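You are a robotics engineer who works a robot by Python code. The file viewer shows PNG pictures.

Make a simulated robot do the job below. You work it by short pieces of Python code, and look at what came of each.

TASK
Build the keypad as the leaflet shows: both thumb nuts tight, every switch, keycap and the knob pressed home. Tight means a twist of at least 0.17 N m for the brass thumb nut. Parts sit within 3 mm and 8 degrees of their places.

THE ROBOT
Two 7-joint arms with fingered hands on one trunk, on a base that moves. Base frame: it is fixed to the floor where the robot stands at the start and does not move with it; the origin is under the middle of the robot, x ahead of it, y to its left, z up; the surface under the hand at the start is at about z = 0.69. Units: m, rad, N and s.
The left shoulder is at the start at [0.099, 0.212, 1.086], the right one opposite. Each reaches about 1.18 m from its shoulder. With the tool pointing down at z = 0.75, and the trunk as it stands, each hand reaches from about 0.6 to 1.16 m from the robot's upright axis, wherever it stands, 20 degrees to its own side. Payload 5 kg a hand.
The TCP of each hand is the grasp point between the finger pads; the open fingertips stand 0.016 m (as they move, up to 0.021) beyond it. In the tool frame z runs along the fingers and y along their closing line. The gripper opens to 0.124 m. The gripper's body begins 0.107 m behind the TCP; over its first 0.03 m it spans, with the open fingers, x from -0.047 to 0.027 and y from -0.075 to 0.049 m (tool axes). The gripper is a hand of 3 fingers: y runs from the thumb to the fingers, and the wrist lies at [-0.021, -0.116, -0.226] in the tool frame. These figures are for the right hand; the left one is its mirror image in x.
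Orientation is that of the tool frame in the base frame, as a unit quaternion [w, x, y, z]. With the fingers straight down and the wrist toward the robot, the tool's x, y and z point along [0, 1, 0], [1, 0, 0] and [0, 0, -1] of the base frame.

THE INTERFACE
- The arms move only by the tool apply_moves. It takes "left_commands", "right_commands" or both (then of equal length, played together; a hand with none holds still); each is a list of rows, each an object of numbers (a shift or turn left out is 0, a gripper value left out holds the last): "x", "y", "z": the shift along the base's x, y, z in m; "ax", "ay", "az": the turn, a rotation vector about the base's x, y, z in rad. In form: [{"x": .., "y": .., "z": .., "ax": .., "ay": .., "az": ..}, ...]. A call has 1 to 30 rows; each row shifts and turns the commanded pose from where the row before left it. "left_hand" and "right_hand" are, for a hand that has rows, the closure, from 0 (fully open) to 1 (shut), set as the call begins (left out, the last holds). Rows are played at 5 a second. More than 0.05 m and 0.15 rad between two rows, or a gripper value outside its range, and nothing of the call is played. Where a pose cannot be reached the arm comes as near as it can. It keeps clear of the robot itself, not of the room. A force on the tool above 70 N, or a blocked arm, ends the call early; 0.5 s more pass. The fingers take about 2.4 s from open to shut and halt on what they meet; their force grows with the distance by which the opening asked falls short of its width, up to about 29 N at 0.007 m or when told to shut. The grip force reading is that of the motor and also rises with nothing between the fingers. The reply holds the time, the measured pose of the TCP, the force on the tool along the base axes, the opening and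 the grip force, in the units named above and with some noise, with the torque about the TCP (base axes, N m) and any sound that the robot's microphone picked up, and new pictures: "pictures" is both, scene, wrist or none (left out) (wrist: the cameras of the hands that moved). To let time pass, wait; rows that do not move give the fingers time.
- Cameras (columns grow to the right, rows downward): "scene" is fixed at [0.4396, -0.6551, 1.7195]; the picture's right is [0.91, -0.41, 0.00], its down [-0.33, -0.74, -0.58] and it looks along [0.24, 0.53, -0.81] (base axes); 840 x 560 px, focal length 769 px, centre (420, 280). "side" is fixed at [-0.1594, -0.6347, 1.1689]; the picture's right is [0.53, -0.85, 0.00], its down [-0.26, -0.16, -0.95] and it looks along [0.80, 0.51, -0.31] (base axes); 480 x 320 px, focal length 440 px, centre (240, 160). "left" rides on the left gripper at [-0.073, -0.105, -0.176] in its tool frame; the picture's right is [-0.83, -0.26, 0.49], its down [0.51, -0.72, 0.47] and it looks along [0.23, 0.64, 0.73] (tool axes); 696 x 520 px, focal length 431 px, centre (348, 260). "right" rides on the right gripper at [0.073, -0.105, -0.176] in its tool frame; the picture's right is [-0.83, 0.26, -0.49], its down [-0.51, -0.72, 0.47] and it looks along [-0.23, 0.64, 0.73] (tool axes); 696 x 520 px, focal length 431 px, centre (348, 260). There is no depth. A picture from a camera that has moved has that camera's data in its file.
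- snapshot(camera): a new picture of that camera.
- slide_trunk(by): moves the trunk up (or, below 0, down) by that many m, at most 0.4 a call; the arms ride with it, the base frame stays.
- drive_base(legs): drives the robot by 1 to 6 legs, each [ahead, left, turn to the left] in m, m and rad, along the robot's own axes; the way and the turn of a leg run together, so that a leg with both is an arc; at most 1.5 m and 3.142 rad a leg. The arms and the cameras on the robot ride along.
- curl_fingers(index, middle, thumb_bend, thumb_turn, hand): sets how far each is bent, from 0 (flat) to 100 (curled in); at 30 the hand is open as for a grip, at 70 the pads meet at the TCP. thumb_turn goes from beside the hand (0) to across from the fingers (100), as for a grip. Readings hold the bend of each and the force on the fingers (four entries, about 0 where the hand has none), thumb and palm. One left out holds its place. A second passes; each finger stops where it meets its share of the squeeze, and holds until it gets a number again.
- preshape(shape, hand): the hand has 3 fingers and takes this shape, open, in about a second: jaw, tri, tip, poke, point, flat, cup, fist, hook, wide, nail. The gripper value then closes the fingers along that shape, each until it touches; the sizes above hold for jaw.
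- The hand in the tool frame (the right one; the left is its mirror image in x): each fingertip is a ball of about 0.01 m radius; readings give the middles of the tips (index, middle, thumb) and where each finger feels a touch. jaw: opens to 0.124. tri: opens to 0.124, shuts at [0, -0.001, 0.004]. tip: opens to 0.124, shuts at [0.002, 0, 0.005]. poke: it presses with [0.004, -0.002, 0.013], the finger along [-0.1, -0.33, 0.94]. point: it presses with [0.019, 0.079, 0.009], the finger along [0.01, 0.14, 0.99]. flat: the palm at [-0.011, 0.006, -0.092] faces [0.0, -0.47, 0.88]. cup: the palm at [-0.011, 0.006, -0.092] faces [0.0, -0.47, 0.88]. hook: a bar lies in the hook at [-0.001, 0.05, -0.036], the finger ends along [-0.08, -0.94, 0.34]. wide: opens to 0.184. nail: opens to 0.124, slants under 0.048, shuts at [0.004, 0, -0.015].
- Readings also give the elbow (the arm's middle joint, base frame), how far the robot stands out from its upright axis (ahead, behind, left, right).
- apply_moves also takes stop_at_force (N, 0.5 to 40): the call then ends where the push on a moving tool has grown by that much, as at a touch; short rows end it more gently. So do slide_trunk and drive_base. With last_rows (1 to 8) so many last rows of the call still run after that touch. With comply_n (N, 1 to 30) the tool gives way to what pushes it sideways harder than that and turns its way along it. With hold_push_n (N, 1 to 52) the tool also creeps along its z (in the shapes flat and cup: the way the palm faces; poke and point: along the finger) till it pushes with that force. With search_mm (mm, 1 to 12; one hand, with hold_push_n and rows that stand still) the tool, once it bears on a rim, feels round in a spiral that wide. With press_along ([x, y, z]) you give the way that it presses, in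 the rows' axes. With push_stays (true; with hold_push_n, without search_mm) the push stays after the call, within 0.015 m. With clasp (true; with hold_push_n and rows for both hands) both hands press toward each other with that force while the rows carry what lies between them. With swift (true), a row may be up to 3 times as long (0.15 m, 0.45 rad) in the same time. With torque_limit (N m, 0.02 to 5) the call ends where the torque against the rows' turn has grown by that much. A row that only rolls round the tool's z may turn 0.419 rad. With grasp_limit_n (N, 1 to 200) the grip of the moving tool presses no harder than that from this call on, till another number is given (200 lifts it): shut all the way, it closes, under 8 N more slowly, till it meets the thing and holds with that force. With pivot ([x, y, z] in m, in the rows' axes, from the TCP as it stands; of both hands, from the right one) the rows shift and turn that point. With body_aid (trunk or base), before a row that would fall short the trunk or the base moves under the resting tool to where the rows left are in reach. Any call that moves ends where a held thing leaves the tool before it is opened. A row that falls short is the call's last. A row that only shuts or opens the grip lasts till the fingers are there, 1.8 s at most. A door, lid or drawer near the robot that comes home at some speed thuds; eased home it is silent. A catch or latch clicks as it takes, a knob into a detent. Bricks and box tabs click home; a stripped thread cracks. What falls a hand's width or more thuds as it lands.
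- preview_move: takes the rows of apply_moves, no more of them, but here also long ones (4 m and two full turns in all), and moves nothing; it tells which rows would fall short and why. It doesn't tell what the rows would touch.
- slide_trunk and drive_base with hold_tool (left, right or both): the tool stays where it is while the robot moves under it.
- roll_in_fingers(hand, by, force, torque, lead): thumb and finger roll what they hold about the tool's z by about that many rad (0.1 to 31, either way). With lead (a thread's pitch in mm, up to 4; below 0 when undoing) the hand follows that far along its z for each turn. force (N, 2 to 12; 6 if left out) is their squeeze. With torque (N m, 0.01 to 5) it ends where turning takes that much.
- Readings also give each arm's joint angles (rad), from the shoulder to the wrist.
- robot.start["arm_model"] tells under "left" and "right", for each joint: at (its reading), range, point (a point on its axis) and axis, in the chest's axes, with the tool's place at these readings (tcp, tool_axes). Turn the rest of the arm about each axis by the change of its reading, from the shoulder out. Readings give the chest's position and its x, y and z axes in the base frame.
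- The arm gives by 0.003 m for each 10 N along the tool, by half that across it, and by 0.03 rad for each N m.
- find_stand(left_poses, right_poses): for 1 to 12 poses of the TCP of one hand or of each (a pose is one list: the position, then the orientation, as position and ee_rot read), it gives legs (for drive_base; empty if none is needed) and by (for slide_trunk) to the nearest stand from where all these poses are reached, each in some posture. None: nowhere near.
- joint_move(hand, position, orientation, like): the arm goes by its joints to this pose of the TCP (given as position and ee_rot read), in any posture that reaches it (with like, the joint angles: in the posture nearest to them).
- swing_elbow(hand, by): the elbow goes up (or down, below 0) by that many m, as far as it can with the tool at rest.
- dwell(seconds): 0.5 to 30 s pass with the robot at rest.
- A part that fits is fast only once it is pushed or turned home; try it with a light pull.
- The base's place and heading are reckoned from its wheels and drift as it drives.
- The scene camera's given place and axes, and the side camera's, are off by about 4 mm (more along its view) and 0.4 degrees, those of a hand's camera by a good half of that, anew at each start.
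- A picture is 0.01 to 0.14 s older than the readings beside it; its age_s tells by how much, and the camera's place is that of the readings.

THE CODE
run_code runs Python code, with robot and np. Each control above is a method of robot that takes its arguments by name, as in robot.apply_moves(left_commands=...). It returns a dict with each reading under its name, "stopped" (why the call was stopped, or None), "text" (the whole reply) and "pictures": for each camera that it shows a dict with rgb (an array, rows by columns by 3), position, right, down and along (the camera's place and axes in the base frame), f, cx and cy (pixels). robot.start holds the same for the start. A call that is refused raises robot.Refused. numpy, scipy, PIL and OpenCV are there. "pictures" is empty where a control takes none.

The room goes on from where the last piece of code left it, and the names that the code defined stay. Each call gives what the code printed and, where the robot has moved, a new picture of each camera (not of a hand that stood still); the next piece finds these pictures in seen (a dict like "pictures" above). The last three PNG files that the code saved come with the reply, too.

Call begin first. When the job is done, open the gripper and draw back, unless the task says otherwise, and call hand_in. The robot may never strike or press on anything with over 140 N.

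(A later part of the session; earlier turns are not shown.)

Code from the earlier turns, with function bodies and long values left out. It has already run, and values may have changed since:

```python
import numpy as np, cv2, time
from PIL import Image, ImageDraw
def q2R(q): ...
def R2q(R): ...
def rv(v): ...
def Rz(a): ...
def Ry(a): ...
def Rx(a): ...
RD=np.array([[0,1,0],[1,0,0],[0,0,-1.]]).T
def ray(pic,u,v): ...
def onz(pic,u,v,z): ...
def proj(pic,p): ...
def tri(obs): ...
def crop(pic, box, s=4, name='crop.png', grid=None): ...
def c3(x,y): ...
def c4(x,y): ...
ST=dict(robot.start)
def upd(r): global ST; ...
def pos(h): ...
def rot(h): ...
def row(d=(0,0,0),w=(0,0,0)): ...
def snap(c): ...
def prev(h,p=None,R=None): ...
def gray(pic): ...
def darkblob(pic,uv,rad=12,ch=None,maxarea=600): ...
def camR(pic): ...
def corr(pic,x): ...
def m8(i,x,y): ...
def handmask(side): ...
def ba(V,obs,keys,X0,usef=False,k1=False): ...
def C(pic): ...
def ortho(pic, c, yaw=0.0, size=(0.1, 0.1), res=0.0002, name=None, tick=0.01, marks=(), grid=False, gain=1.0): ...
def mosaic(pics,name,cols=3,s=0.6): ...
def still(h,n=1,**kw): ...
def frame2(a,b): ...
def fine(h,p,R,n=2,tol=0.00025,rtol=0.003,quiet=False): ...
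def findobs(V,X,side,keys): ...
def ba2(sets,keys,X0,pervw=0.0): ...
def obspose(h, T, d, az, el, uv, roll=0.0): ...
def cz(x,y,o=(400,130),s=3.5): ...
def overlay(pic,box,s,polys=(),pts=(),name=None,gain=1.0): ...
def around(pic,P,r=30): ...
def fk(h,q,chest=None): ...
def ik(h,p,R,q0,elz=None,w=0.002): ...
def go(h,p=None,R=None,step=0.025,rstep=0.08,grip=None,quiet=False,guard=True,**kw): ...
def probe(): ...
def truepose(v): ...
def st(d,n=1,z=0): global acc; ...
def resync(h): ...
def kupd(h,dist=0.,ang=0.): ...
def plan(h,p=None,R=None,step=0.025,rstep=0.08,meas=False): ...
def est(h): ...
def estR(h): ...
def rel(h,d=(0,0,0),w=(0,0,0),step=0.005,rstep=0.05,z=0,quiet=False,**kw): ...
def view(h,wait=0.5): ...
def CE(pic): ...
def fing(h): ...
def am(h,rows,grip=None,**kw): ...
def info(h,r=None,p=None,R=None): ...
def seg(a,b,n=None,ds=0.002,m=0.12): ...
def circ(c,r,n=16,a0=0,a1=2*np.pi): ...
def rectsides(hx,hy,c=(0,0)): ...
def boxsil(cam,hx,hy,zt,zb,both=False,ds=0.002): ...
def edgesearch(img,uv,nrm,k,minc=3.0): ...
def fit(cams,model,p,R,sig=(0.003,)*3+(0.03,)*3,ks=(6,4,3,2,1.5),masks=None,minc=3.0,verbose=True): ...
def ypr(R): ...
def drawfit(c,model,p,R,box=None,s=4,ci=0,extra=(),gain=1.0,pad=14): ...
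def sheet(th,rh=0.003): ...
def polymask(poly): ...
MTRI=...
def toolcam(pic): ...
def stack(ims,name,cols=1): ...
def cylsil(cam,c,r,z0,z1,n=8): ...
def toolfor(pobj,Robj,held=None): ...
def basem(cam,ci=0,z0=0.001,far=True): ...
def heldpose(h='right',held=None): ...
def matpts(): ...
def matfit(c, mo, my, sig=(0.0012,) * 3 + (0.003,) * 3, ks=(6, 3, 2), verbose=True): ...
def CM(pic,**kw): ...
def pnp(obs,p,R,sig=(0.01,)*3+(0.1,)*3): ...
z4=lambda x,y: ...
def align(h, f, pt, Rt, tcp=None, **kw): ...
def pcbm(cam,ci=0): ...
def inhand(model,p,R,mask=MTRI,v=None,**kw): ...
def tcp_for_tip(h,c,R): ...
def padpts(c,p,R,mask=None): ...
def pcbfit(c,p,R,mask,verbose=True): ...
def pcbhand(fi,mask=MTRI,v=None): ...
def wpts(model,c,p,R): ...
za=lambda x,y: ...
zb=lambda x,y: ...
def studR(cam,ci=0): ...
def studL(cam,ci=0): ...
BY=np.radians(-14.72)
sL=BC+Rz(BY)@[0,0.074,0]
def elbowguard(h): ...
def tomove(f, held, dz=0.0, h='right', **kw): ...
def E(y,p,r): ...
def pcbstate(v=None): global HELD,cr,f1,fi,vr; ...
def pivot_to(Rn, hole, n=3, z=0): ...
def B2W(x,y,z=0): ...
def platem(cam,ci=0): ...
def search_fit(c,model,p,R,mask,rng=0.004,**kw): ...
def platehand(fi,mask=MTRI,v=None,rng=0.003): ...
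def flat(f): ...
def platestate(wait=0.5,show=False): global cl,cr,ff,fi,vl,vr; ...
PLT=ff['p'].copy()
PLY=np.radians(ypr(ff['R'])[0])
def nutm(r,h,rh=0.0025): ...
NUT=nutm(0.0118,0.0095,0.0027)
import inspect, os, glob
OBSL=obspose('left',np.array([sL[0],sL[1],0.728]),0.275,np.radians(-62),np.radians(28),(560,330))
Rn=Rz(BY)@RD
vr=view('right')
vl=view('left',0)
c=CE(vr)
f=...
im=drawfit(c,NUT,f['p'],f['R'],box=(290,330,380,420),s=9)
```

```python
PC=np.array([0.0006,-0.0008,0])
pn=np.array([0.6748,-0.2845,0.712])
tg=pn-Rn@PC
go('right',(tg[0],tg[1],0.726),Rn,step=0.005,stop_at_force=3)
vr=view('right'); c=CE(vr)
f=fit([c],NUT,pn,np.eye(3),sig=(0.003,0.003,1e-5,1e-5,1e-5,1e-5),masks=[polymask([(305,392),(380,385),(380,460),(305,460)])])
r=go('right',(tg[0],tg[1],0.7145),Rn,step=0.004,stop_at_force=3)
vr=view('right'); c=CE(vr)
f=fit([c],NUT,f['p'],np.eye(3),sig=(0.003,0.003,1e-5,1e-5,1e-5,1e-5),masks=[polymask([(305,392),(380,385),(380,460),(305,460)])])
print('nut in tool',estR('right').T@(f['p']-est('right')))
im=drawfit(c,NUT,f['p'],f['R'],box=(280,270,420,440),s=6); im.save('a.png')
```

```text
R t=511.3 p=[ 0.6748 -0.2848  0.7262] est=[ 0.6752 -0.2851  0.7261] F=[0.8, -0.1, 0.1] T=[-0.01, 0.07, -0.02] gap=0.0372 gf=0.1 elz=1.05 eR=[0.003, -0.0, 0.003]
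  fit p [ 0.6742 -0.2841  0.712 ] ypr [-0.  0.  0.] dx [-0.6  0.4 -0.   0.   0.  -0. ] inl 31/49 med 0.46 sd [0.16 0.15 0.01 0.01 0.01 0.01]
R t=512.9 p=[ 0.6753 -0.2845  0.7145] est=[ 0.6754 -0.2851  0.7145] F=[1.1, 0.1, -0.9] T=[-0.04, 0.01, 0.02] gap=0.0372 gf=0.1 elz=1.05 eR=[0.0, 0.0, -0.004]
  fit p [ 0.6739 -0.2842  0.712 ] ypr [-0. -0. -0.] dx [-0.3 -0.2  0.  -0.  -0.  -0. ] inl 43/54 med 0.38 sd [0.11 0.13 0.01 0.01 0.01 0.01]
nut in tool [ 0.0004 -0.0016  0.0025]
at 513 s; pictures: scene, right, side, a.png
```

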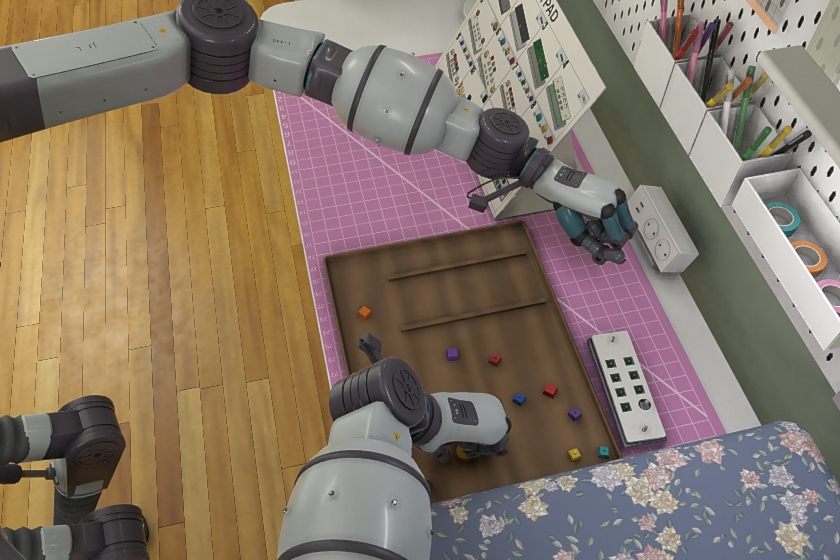

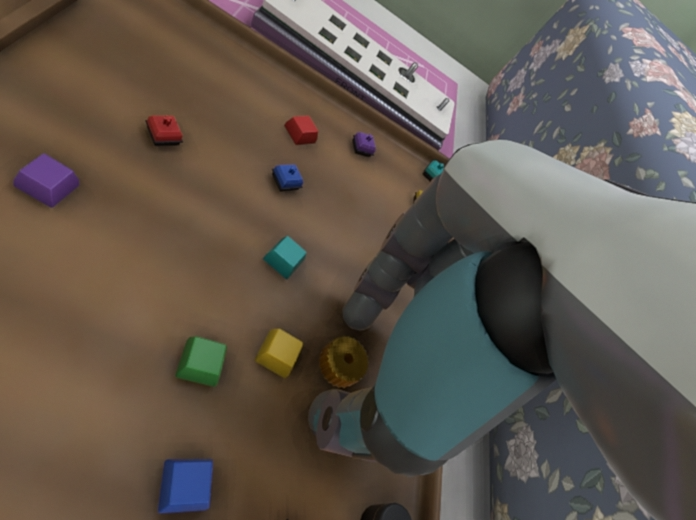

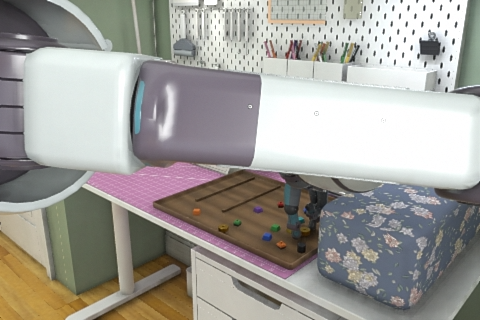

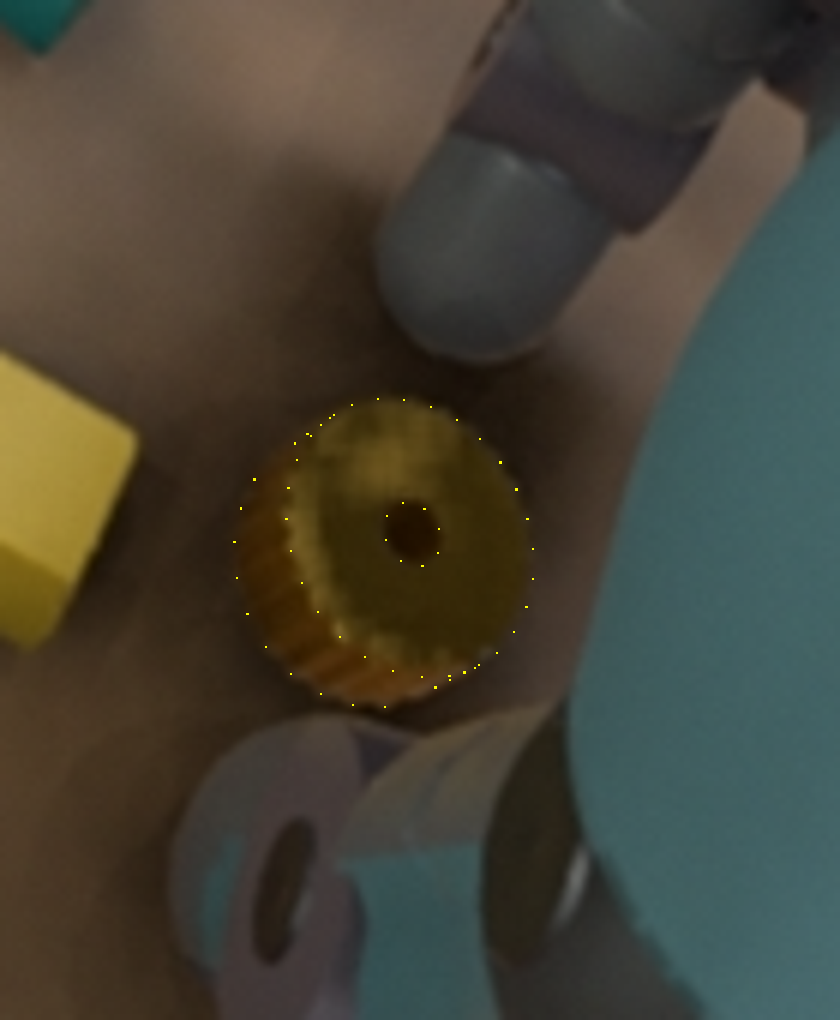

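```python
r=rel('right',Rn@np.array([0,-0.0007,0.0015]),z=1,stop_at_force=3)
r=still('right',6,grip=1.0,grasp_limit_n=8); info('right',r); fing('right'); print(ST.get('right_touch'))
vr=view('right'); c=CE(vr)
MT=polymask([(305,375),(380,365),(380,460),(305,460)])
f=fit([c],NUT,f['p'],np.eye(3),sig=(0.003,0.003,1e-5,1e-5,1e-5,1e-5),masks=[MT])
print('nut in tool',estR('right').T@(f['p']-est('right')))
im1=drawfit(c,NUT,f['p'],f['R'],box=(280,280,420,420),s=5)
r=rel('right',(0,0,0.02),step=0.005); fing('right')
vr2=view('right'); c2=toolcam(vr2)
pt=estR('right').T@(f['p']-vr['ep'])
f2=fit([c2],NUT,pt,estR('right').T,sig=(0.002,0.002,0.0005,0.05,0.05,1e-5),masks=[MT])
im2=drawfit(c2,NUT,f2['p'],f2['R'],box=(280,280,420,420),s=5)
stack([im1,im2],'a.png',2)
```

```text
R t=514.0 p=[ 0.6742 -0.2861  0.7149] est=[ 0.6746 -0.2852  0.7134] F=[0.0, -1.0, 2.2] T=[-0.01, -0.05, -0.02] gap=0.0374 gf=0.0 elz=1.05 |right_touch: [[0.0049, 0.0319, 0.017], None, None]
R t=516.6 p=[ 0.6742 -0.286   0.7133] est=[ 0.6745 -0.2853  0.7134] F=[0.4, 0.1, 2.7] T=[-0.02, -0.05, 0.03] gap=0.0163 gf=8.7 elz=1.05 |left_mean force: [-0.11, -0.24, -0.1] |right_mean force: [0.78, -0.1, 2.72] |right_touch: [[0.0027, 0.0118, 0.0079], None, [0.0006, -0.013, 0.0034]]
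  tips [[0.0018, 0.0177, 0.0051], [-0.0114, -0.0042, -0.0708], [0.0007, -0.0205, 0.0038]] forces [11.2, 0.0, 0.0, 0.0, 8.0, 0.0] gap 0.0163 gf 8.7
[[0.0027, 0.0118, 0.0079], None, [0.0006, -0.013, 0.0034]]
  fit p [ 0.6728 -0.2838  0.712 ] ypr [0. 0. 0.] dx [-1.2  0.5 -0.   0.   0.   0. ] inl 22/35 med 0.26 sd [0.17 0.14 0.01 0.01 0.01 0.01]
nut in tool [ 0.001  -0.0021  0.0014]
R t=518.3 p=[ 0.6771 -0.2857  0.7326] est=[ 0.675  -0.2854  0.7333] F=[-0.4, 0.5, 0.3] T=[0.01, -0.04, 0.02] gap=0.0175 gf=7.9 elz=1.05 |right_touch: [[0.0025, 0.0099, 0.0048], None, [0.0007, -0.0117, 0.0031]]
  tips [[0.0018, 0.0177, 0.0051], [-0.0124, -0.0029, -0.0703], [0.0004, -0.0217, 0.0031]] forces [7.9, 0.1, 0.1, 0.0, 8.1, 0.0] gap 0.0175 gf 7.9
  fit p [ 0.0012 -0.002   0.0014] ypr [  75.09   -1.47 -177.74] dx [ 0.1  0.1  0.  33.3 31.4 -0. ] inl 30/35 med 0.18 sd [ 0.22  0.33  0.48 30.73 22.91  0.01]
at 519 s; pictures: scene, right, side, a.png
```

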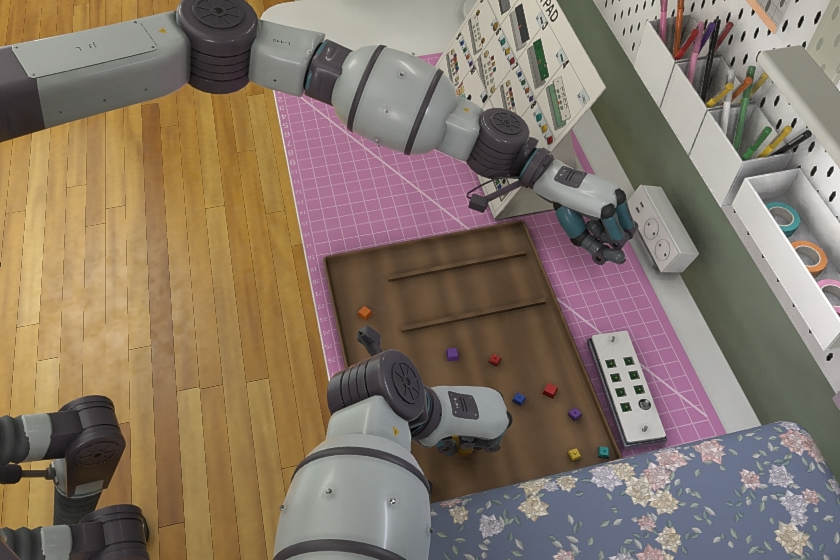

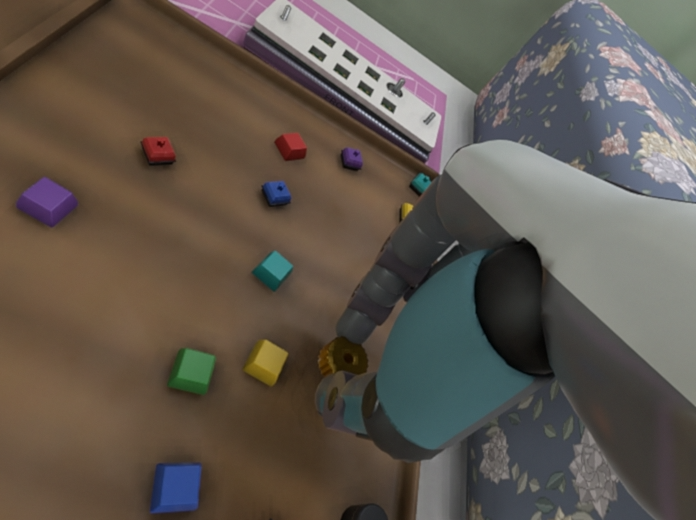

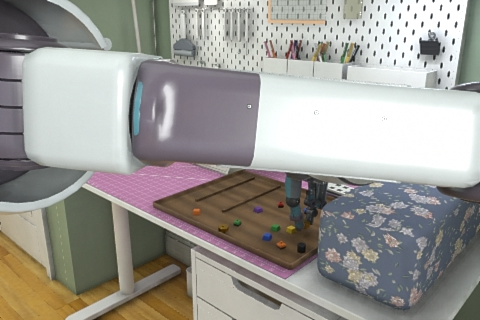

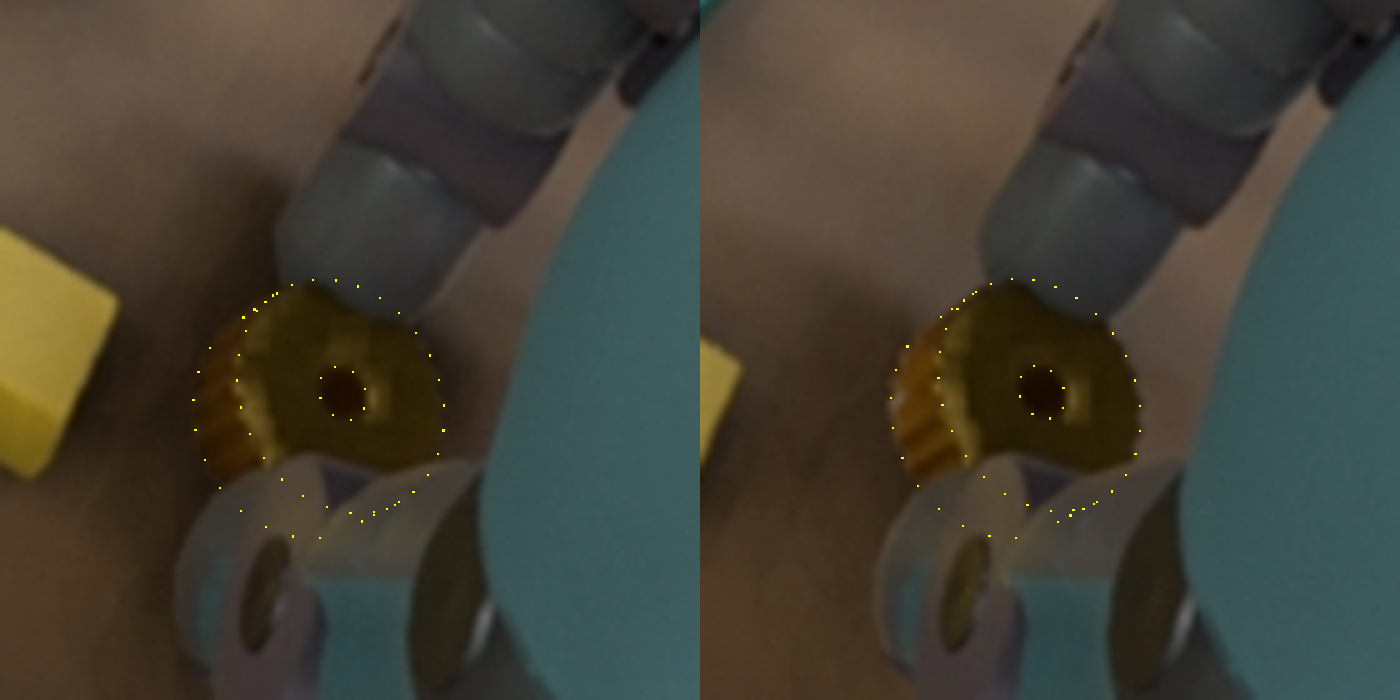

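```python
NT=f2['p'].copy()
go('right',(0.70,-0.28,0.775),Rn,step=0.015,quiet=True)
tg=np.array([sL[0],sL[1],0])-Rn@NT
go('right',(tg[0],tg[1],0.775),Rn,step=0.02)
go('right',(tg[0],tg[1],0.756),Rn,step=0.006); fing('right')
vr=view('right'); vl=view('left',0)
cr=CM(vr); cl=CM(vl)
pn=est('right')+estR('right')@NT
u=proj(cl,pn).astype(int); print(u,pn)
im1=crop(vr,(270,280,410,420),5,None); im2=crop(vl,(u[0]-70,u[1]-50,u[0]+70,u[1]+90),5,None)
stack([im1,im2],'a.png',2)
```

```text
R t=524.2 p=[ 0.9573 -0.2215  0.7747] est=[ 0.9576 -0.2213  0.7739] F=[-0.2, 0.9, 0.3] T=[0.0, -0.06, -0.05] gap=0.0163 gf=8.4 elz=1.06 eR=[0.002, 0.001, 0.003] |right_touch: [[0.0019, 0.0102, 0.0048], None, [0.0, -0.0115, 0.0039]]
R t=525.1 p=[ 0.9569 -0.2203  0.7559] est=[ 0.9571 -0.221   0.756 ] F=[0.3, -0.6, 0.0] T=[0.04, 0.02, 0.02] gap=0.0163 gf=8.3 elz=1.05 eR=[0.0, 0.0, 0.003] |right_touch: [[0.0022, 0.0093, 0.0051], None, [0.0003, -0.0121, 0.0037]]
  tips [[0.0017, 0.0167, 0.0059], [-0.0124, -0.0029, -0.0703], [0.0013, -0.0202, 0.0025]] forces [7.5, 0.0, 0.0, 0.0, 7.5, 0.0] gap 0.0163 gf 8.3
  mat x [ 1.  -0.  -1.   1.5  1.2 -1.1] n 200 med 0.17 sd [0.33 0.3  0.22 1.06 1.32 0.59]
  mat x [ 1.7 -0.2  0.1  1.1  1.6  0.2] n 152 med 0.10 sd [0.28 0.28 0.38 0.91 1.04 1.  ]
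[534 293] [ 0.9555 -0.2194  0.7545]
at 526 s; pictures: scene, right, side, a.png
```

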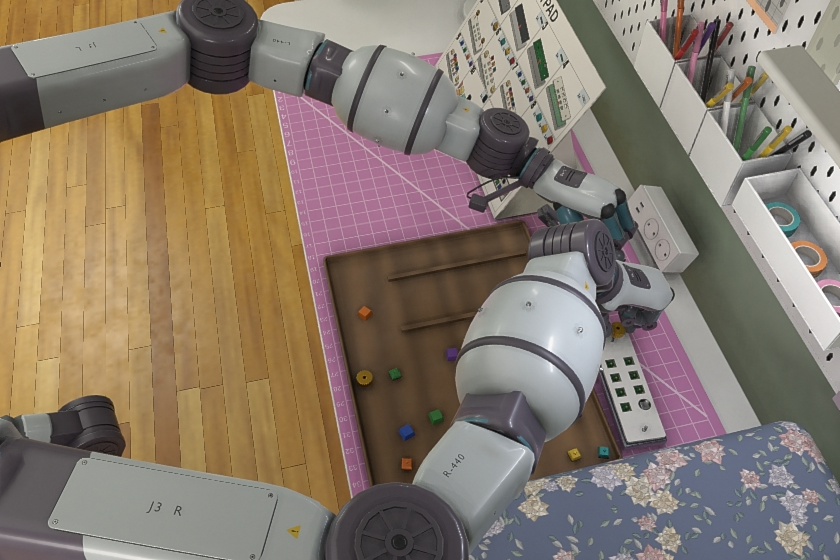

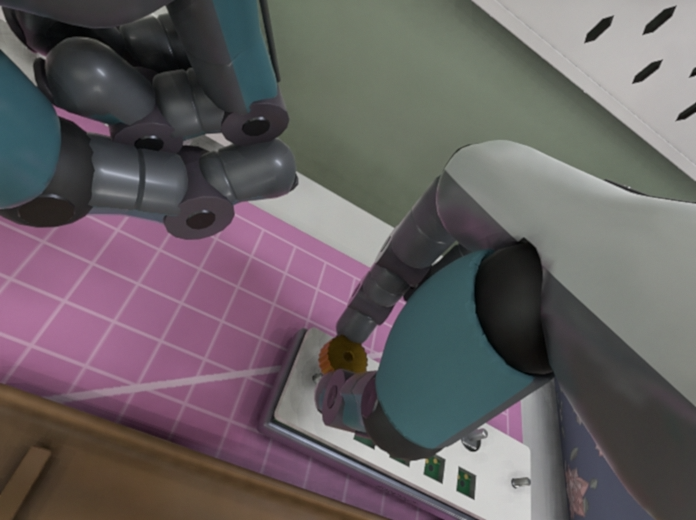

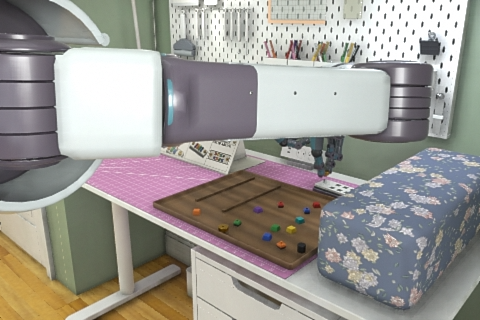

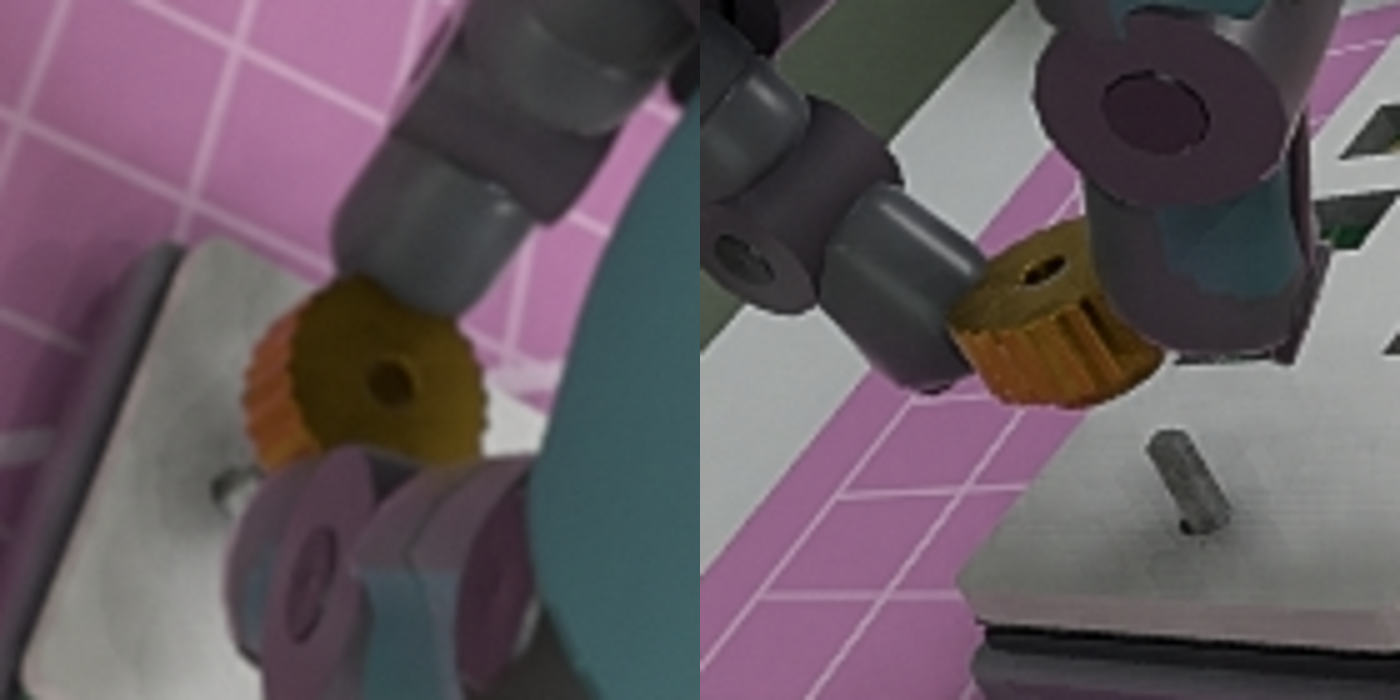

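```python
def unz(box,s,x,y): return (box[0]+(x+.5)/s-.5, box[1]+(y+.5)/s-.5)
bl=(u[0]-70,u[1]-50); br=(270,280)
ph,e=tri([(cr,*unz(br,5,391,382)),(cl,*unz(bl,5,1044-700,269))]); print('hole',ph,e)
MLn=polymask([unz(bl,5,*q) for q in [(385,200),(700,200),(700,360),(470,355),(410,320),(385,250)]])
fn=fit([cr,cl],NUT,ph,np.eye(3),sig=(0.002,0.002,0.002,0.05,0.05,1e-5),masks=[MT,MLn],ks=(3,2,1.5))
def stud1(cam,ci=0): return cylsil(cam,(0,0),0.0025,0.001,0.009) if False else cylsil(cam,np.zeros(2),0.0025,0.001,0.009)
print(type(cylsil(np.array([1,1,1.]),np.zeros(2),0.0025,0.001,0.009)))
fp=fit([cr,cl],platem,PLT,Rz(PLY),sig=(0.002,0.002,0.001,0.005,0.005,0.01),masks=[MTRI,polymask([(470,150),(600,150),(600,315),(530,330),(470,325)])],ks=(3,2,1.5))
fs_=fit([cl],stud1,(sL[0],sL[1],0.718),np.eye(3),sig=(0.002,0.002,1e-5,1e-5,1e-5,1e-5),ks=(3,2,1.5))
b=(bl[0],bl[1],bl[0]+140,bl[1]+140)
im1=drawfit(cr,NUT,fn['p'],fn['R'],box=(270,280,410,420),s=5,extra=[[sL[0],sL[1],0.718]])
im2=drawfit(cl,NUT,fn['p'],fn['R'],box=b,s=5,extra=[wpts(stud1,cl,fs_['p'],fs_['R']),wpts(platem,cl,fp['p'],fp['R']),np.array([[*fn['p'][:2],z] for z in np.arange(0.718,0.74,0.002)])])
stack([im1,im2],'a.png',2)
print('nut in tool',estR('right').T@(fn['p']-est('right')))
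```

```text
hole [ 0.9576 -0.2192  0.753 ] [array([0.0435, 0.1954]), array([-0.1804,  0.0472])]
  fit p [ 0.9577 -0.2194  0.7526] ypr [0.02 1.78 1.23] dx [ 0.  -0.2 -0.4 21.4 31.1  0. ] inl 51/73 med 0.34 sd [ 0.21  0.2   0.22 13.27 21.43  0.01]
<class 'list'>
  fit p [ 0.9367 -0.2906  0.718 ] ypr [-15.19  -0.14  -0.17] dx [-0.   0.3  0.  -3.5 -1.6 -1.5] inl 299/334 med 0.11 sd [0.08 0.16 0.11 1.08 2.18 1.31]
  fit p [ 0.9558 -0.2199  0.718 ] ypr [ 0. -0.  0.] dx [ 0.2 -0.2 -0.   0.  -0.   0. ] inl 16/16 med 0.17 sd [0.94 1.74 0.01 0.01 0.01 0.01]
nut in tool [0.0017 0.0001 0.0034]
at 526 s; pictures: a.png
```

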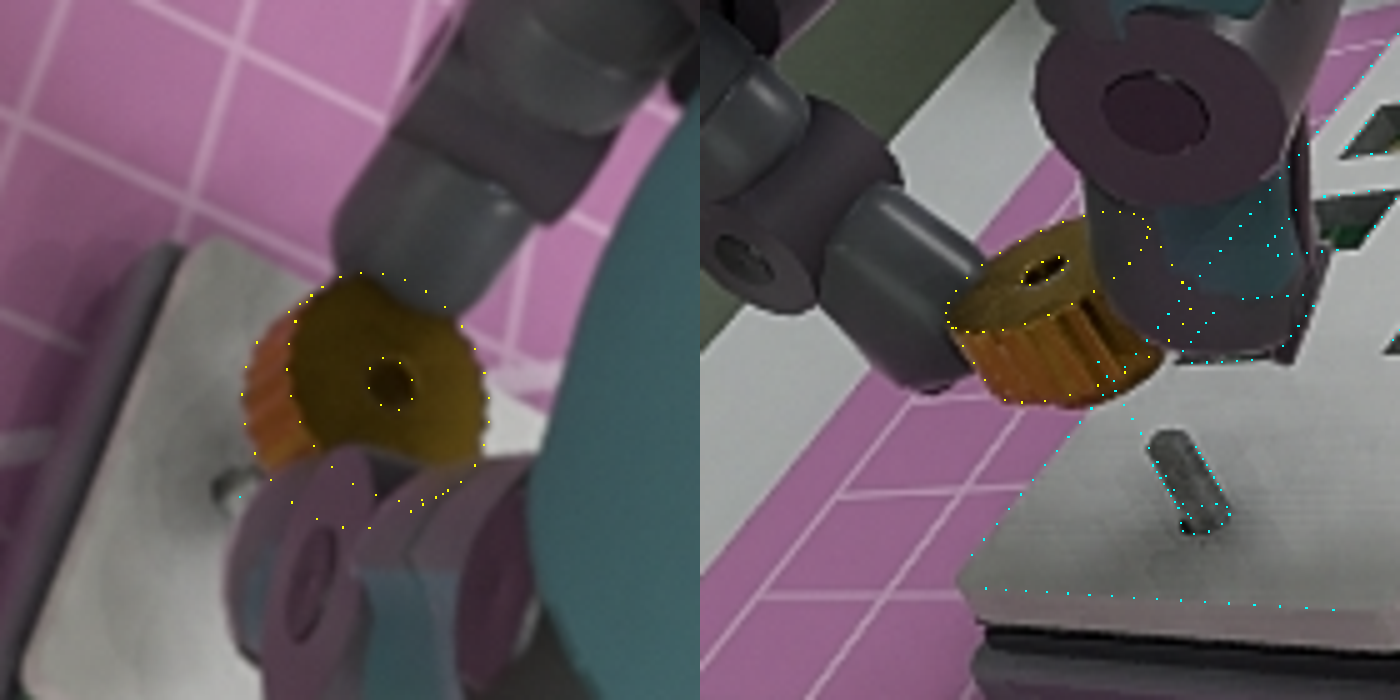

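```python
SL=np.array([0.9557,-0.2198])
def nutlook(p0,st,maskl=None,tag='a.png',fitR=True):
    global vr,vl,cr,cl
    vr=view('right'); vl=view('left',0); cr=CM(vr,verbose=False); cl=CM(vl,verbose=False)
    u=proj(cl,p0).astype(int); b=(u[0]-70,u[1]-60,u[0]+70,u[1]+80)
    ml=polymask([(u[0]+6,u[1]-20),(u[0]+70,u[1]-20),(u[0]+70,u[1]+22),(u[0]+24,u[1]+21),(u[0]+12,u[1]+14),(u[0]+6,u[1])]) if maskl is None else maskl
    f=fit([cr,cl],NUT,p0,np.eye(3),sig=(0.002,0.002,0.002,0.03,0.03,1e-5),masks=[MT,ml],ks=(4,3,2,1.5))
    print('  off stud mm',np.round((f['p'][:2]-st)*1000,2),'in tool',estR('right').T@(f['p']-est('right')))
    ax=np.array([[*st,z] for z in np.arange(0.718,0.755,0.001)])
    stack([drawfit(cr,NUT,f['p'],f['R'],box=(270,280,410,420),s=5,extra=[ax]),drawfit(cl,NUT,f['p'],f['R'],box=b,s=5,extra=[ax])],tag,2)
    return f
NUT=nutm(0.0116,0.0103,0.0024)
r=rel('right',(-0.0018,-0.0005,-0.0066),step=0.003,stop_at_force=2.5)
fn=nutlook(np.array([*SL,0.746]),SL)
```

```text
R t=526.5 p=[ 0.9553 -0.221   0.7494] est=[ 0.9553 -0.2214  0.7494] F=[-0.3, -0.5, 0.4] T=[0.03, 0.01, 0.0] gap=0.0168 gf=8.7 elz=1.05 |right_touch: [[0.0018, 0.0106, 0.0051], None, [0.0003, -0.012, 0.0024]]
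  fit p [ 0.9556 -0.2206  0.7462] ypr [0.01 1.26 0.73] dx [-0.1 -0.8  0.2 12.8 21.9 -0. ] inl 60/71 med 0.27 sd [ 0.18  0.21  0.21 12.35 19.46  0.01]
  off stud mm [-0.06 -0.82] in tool [0.0008 0.0001 0.0032]
at 527 s; pictures: scene, right, side, a.png
```

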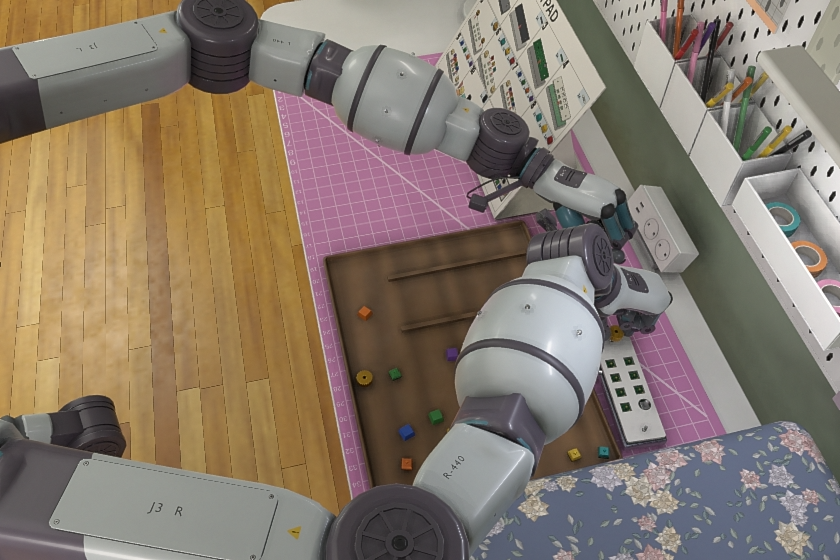

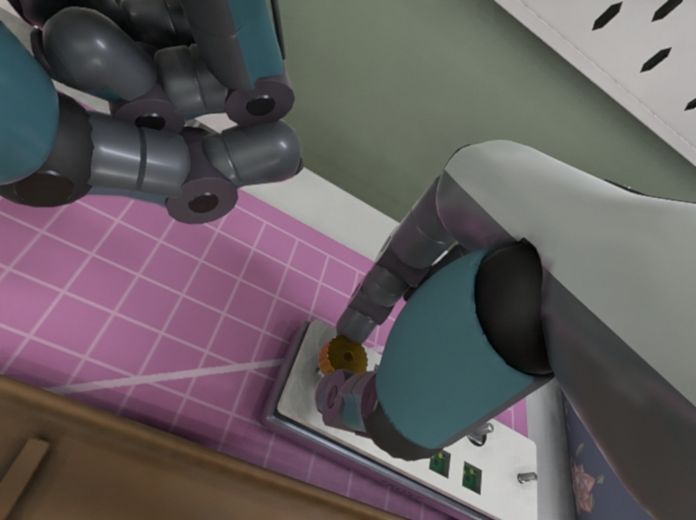

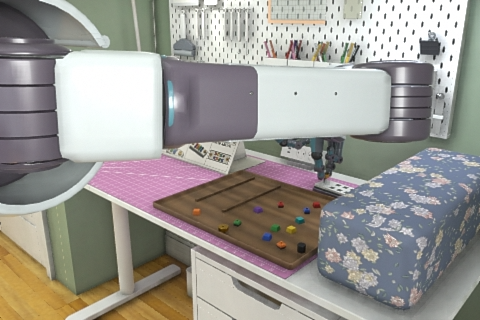

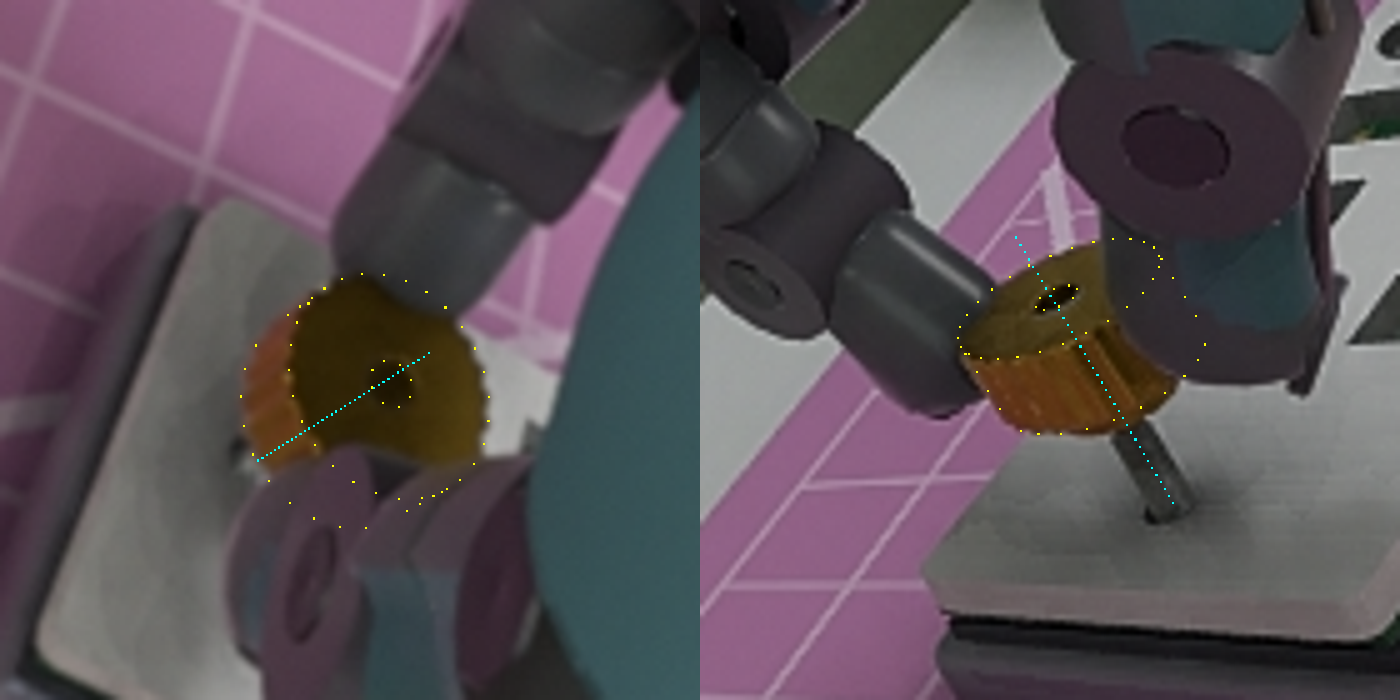

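```python
r=rel('right',(0.0003,0.0005,-0.002),step=0.003,z=2)
def creep(h,n,dz=0.001,fmax=2.0,d=None):
    r=still(h,3); F0=np.array(ST[h+'_mean force'])
    for i in range(n):
        r=am(h,[row((0,0,-dz) if d is None else d),row(),row(),row()])
        F=np.array(ST[h+'_mean force'])-F0
        print('   z=%.4f'%est(h)[2],'F',np.round(F,2),'gap',ST[h+'_finger_gap'],[ (k,r[k]) for k in r if 'sound' in k or 'hear' in k])
        if F[2]>fmax or r['stopped']: break
    return F
creep('right',12,0.001,1.5)
fn=nutlook(est('right')+estR('right')@np.array([0.001,0,0.0032]),SL)
```

```text
R t=527.7 p=[ 0.9561 -0.2208  0.7459] est=[ 0.9557 -0.2209  0.747 ] F=[0.5, 0.3, -0.9] T=[-0.02, 0.03, -0.02] gap=0.0168 gf=8.3 elz=1.05 |left_mean force: [-0.45, -0.08, 0.27] |right_mean force: [0.06, -0.36, -0.21] |right_touch: [[0.0012, 0.0107, 0.0047], None, [-0.0003, -0.0123, 0.0035]]
   z=0.7460 F [ 0.15 -0.15 -0.16] gap 0.0137 []
   z=0.7450 F [ 0.32 -0.3  -0.26] gap 0.0136 []
   z=0.7439 F [ 0.35  0.17 -0.27] gap 0.0137 []
   z=0.7433 F [-0.18 -0.32  0.26] gap 0.0148 []
   z=0.7423 F [-0.06 -0.25 -0.28] gap 0.0148 []
   z=0.7413 F [ 0.28  0.13 -0.08] gap 0.0148 []
   z=0.7403 F [ 0.47  0.16 -0.02] gap 0.0148 []
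   z=0.7395 F [ 1.76 -0.25  0.22] gap 0.0148 []
   z=0.7385 F [ 2.75 -1.23  0.66] gap 0.0142 []
   z=0.7376 F [2.51 0.45 2.24] gap 0.0142 []
  fit p [ 0.9553 -0.2195  0.7346] ypr [0.   0.83 0.15] dx [ 0.3  0.3  0.1  2.6 14.4 -0. ] inl 60/72 med 0.23 sd [ 0.18  0.2   0.2  12.52 19.1   0.01]
  off stud mm [-0.35  0.27] in tool [0.0014 0.0002 0.0031]
at 538 s; pictures: scene, right, side, a.png
```

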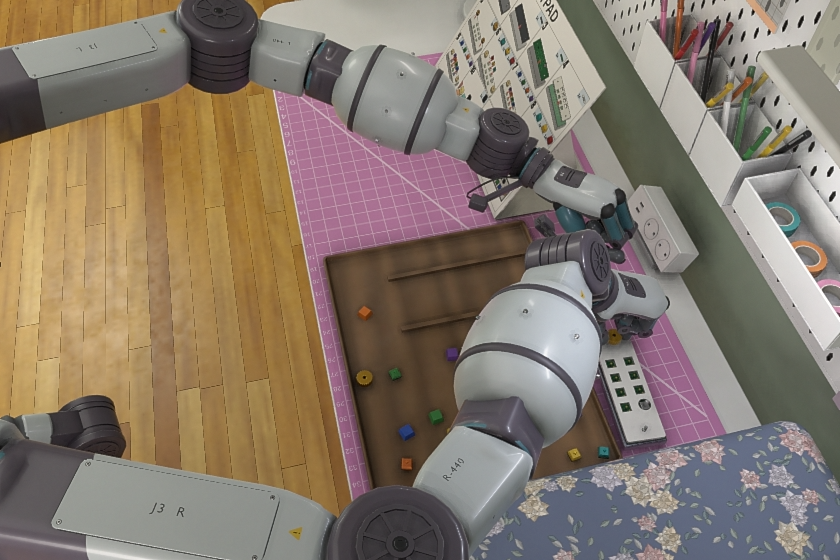

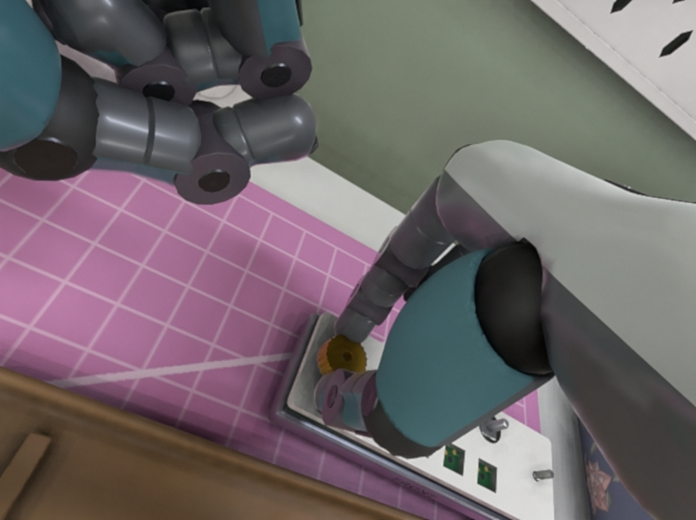

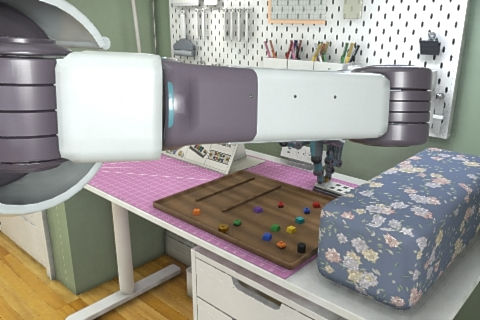

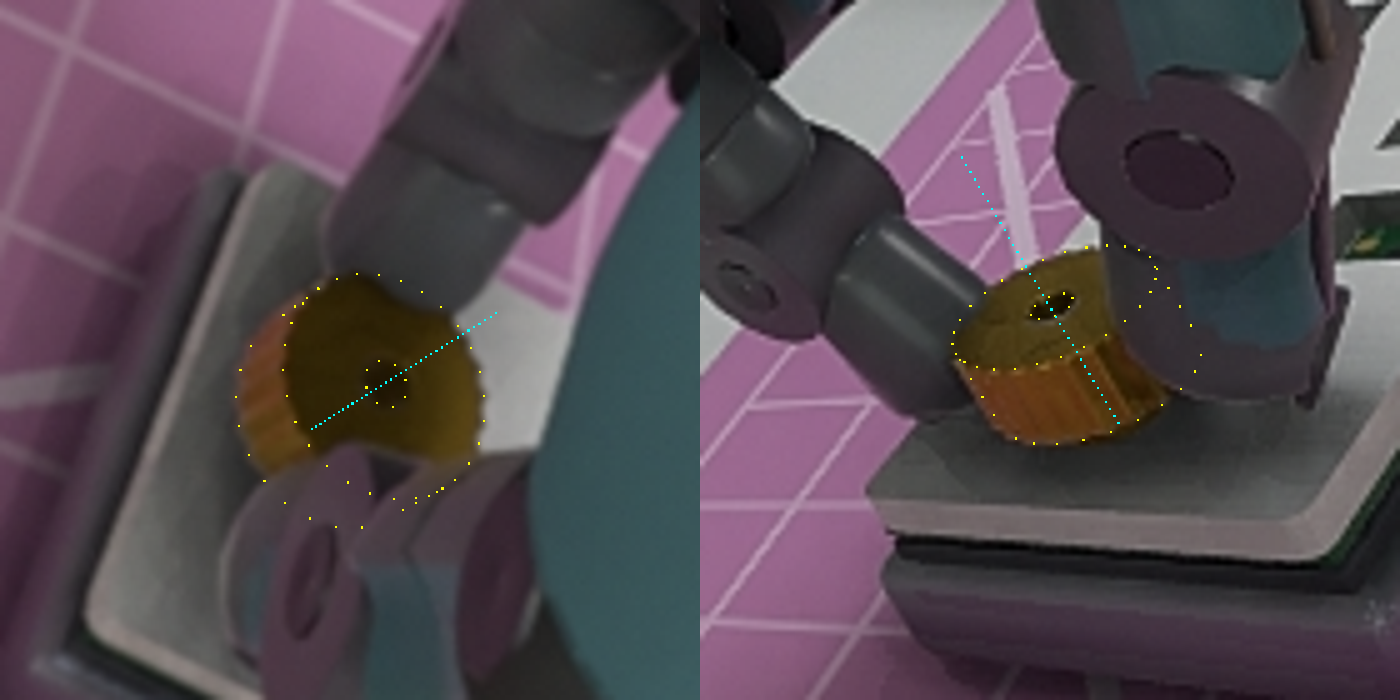

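```python
r=rel('right',(0.0004,0,0),z=3)
r=upd(robot.roll_in_fingers(hand='right',by=6.28,force=6,torque=0.08,lead=0.8)); resync('right')
print(r['text'])
fn=nutlook(np.array([*SL,0.734]),SL)
```

```text
R t=539.3 p=[ 0.9539 -0.2211  0.7382] est=[ 0.9552 -0.2208  0.7376] F=[1.5, 0.9, 2.2] T=[0.02, -0.04, -0.04] gap=0.0142 gf=8.1 elz=1.04 |left_mean force: [0.35, 0.05, 0.03] |right_mean force: [1.7, 0.51, 2.42] |right_touch: [[0.0031, 0.0101, 0.0062], None, [-0.0003, -0.0117, 0.0035]]
time_s: 557.9
left_position: [1.0082, -0.1301, 0.7943]
left_ee_rot: [0.337, 0.896, 0.27, 0.1]
left_wrist_force: [-0.4, -0.4, 0.0]
left_ft_torque: [-0.01, 0.02, 0.0]
left_finger_gap: 0.0
left_grasp_force: 0.0
left_shape: fist
left_bend: [100.0, 100.0, 84.0, 83.0]
left_finger forces: [0.1, 0.1, 0.0, 0.0, 0.0, 0.0]
left_fingertips: [[-0.0082, -0.0061, -0.0689], [0.0141, -0.0083, -0.0693], [-0.0272, 0.0199, -0.0231]]
left_joint angles: [2.026, 0.342, -1.702, 1.056, 0.079, 0.25, 1.381]
left_elbow: [0.5533, 0.3396, 0.9955]
right_position: [0.9549, -0.2205, 0.7369]
right_ee_rot: [0.0, 0.791, 0.612, -0.001]
right_wrist_force: [-0.6, 0.3, -1.1]
right_ft_torque: [-0.02, -0.01, 0.0]
right_finger_gap: 0.0181
right_grasp_force: 0.0
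right_shape: tip
right_bend: [61.0, 96.0, 65.0, 100.0]
right_finger forces: [0.0, 0.0, 0.1, 0.0, 0.1, 0.0]
right_fingertips: [[0.0079, 0.0224, 0.0055], [-0.012, -0.003, -0.0621], [-0.0051, -0.023, 0.0038]]
right_joint angles: [2.114, 0.672, -1.686, 1.412, 0.918, -1.089, 1.208]
right_elbow: [0.4924, -0.479, 1.0419]
trunk travel left (down, up): [-0.273, 0.29]
robot x, y, heading: [0.0008, -0.0003, 0.001]
stands out: [1.038, 0.298, 0.426, 0.567]
chest position: [0.0831, 0.0004, 1.0953]
chest axes: [[0.806, 0.0, -0.592], [0.0, 1.0, 0.0], [0.592, 0.0, 0.806]]
fingers rolled: 6.301
strokes: 9
  fit p [ 0.9553 -0.2194  0.7339] ypr [0.   0.26 0.63] dx [-0.4  0.4 -0.1 11.1  4.6 -0. ] inl 63/71 med 0.21 sd [ 0.18  0.2   0.21 12.68 17.72  0.01]
  off stud mm [-0.44  0.39] in tool [0.0011 0.0001 0.003 ]
at 558 s; pictures: scene, right, side, a.png
```

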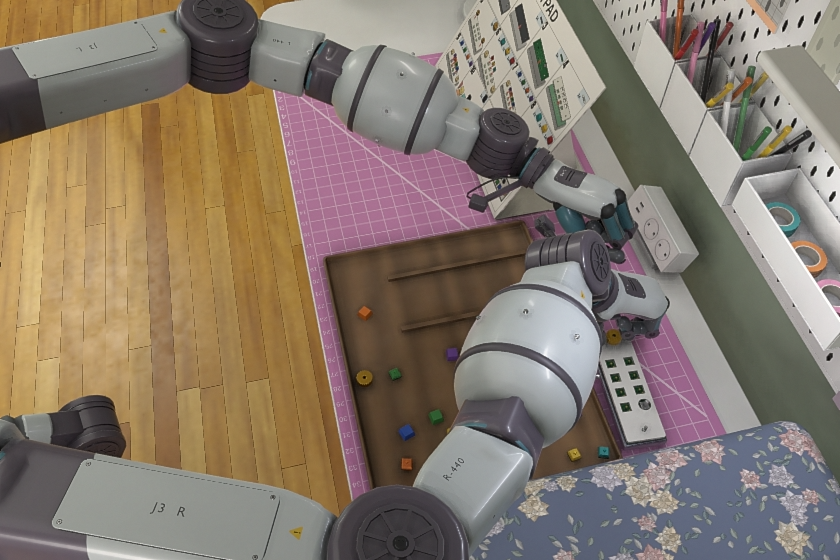

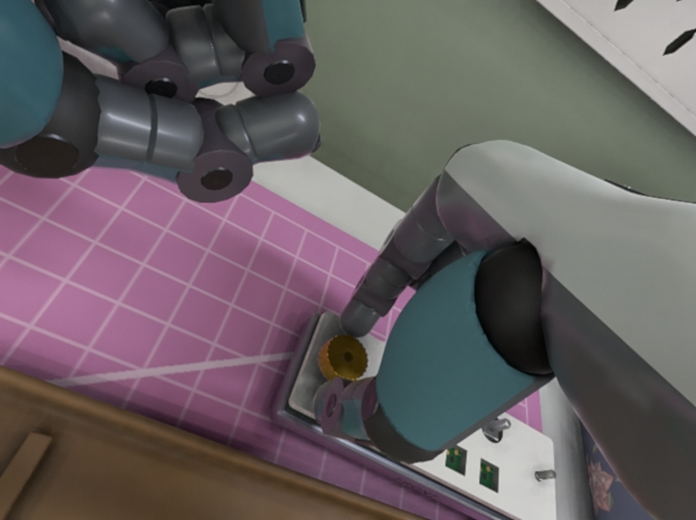

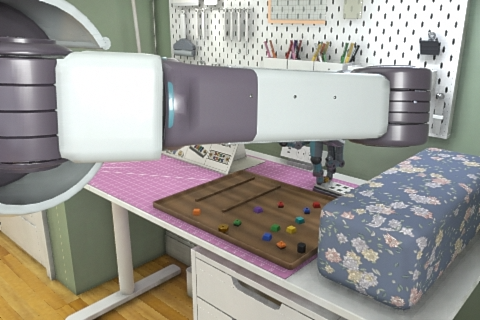

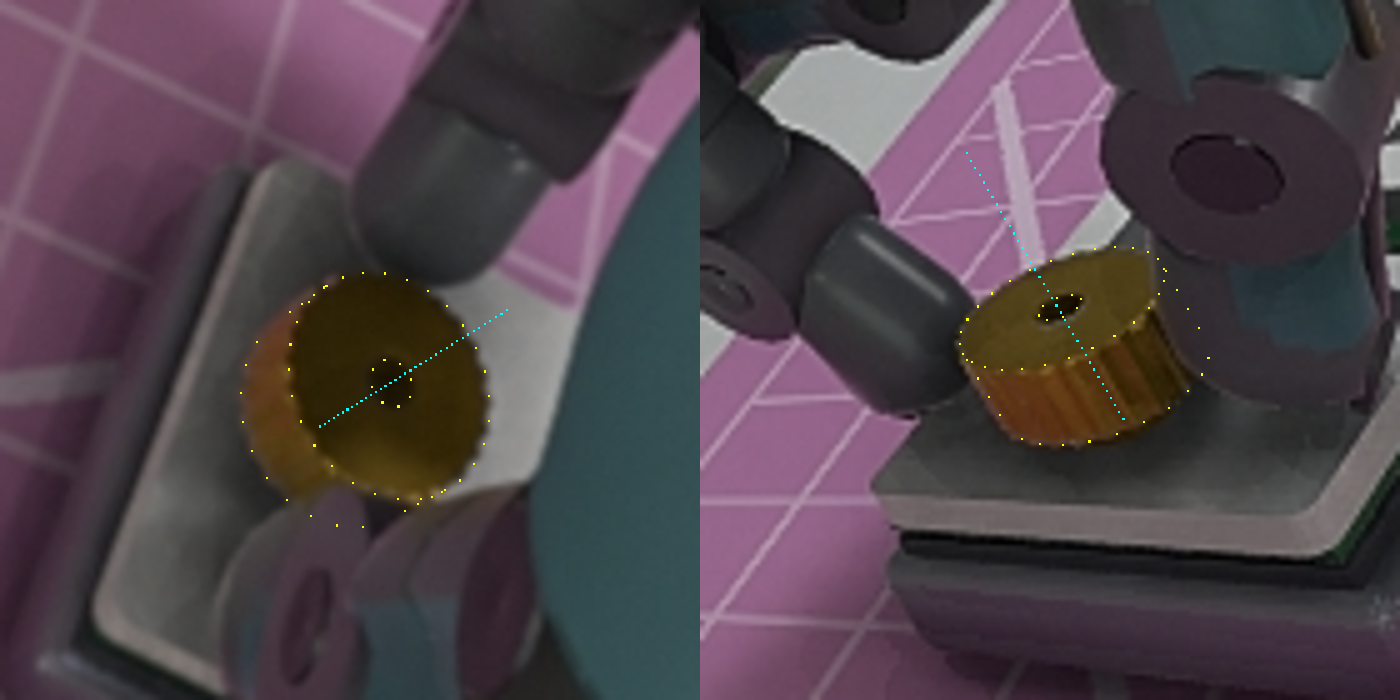

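```python
def roll(h,**kw):
    r=upd(robot.roll_in_fingers(hand=h,**kw)); resync(h); info(h,r); return r
r=roll('right',by=12.5,force=6,torque=0.08,lead=0.8)
fn=nutlook(np.array([*SL,0.7327]),SL,maskl=np.zeros((520,696),bool))
```

```text
R t=598.4 p=[ 0.9547 -0.2207  0.7356] est=[ 0.9547 -0.2207  0.7356] F=[-1.1, 0.7, 0.1] T=[0.02, -0.01, -0.03] gap=0.0199 gf=0.0 elz=1.04 |left_mean force: [-0.35, -0.19, 0.07] |right_mean force: [-0.98, 0.08, 0.11] |fingers rolled: 12.514 |strokes: 19
  fit p [ 0.9554 -0.2195  0.7317] ypr [0.   0.06 0.64] dx [-0.3  0.3 -1.  11.1  1.  -0. ] inl 67/90 med 0.28 sd [ 0.18  0.2   0.2  12.79 15.91  0.01]
  off stud mm [-0.32  0.34] in tool [0.0014 0.0003 0.0039]
at 599 s; pictures: scene, side, a.png
```

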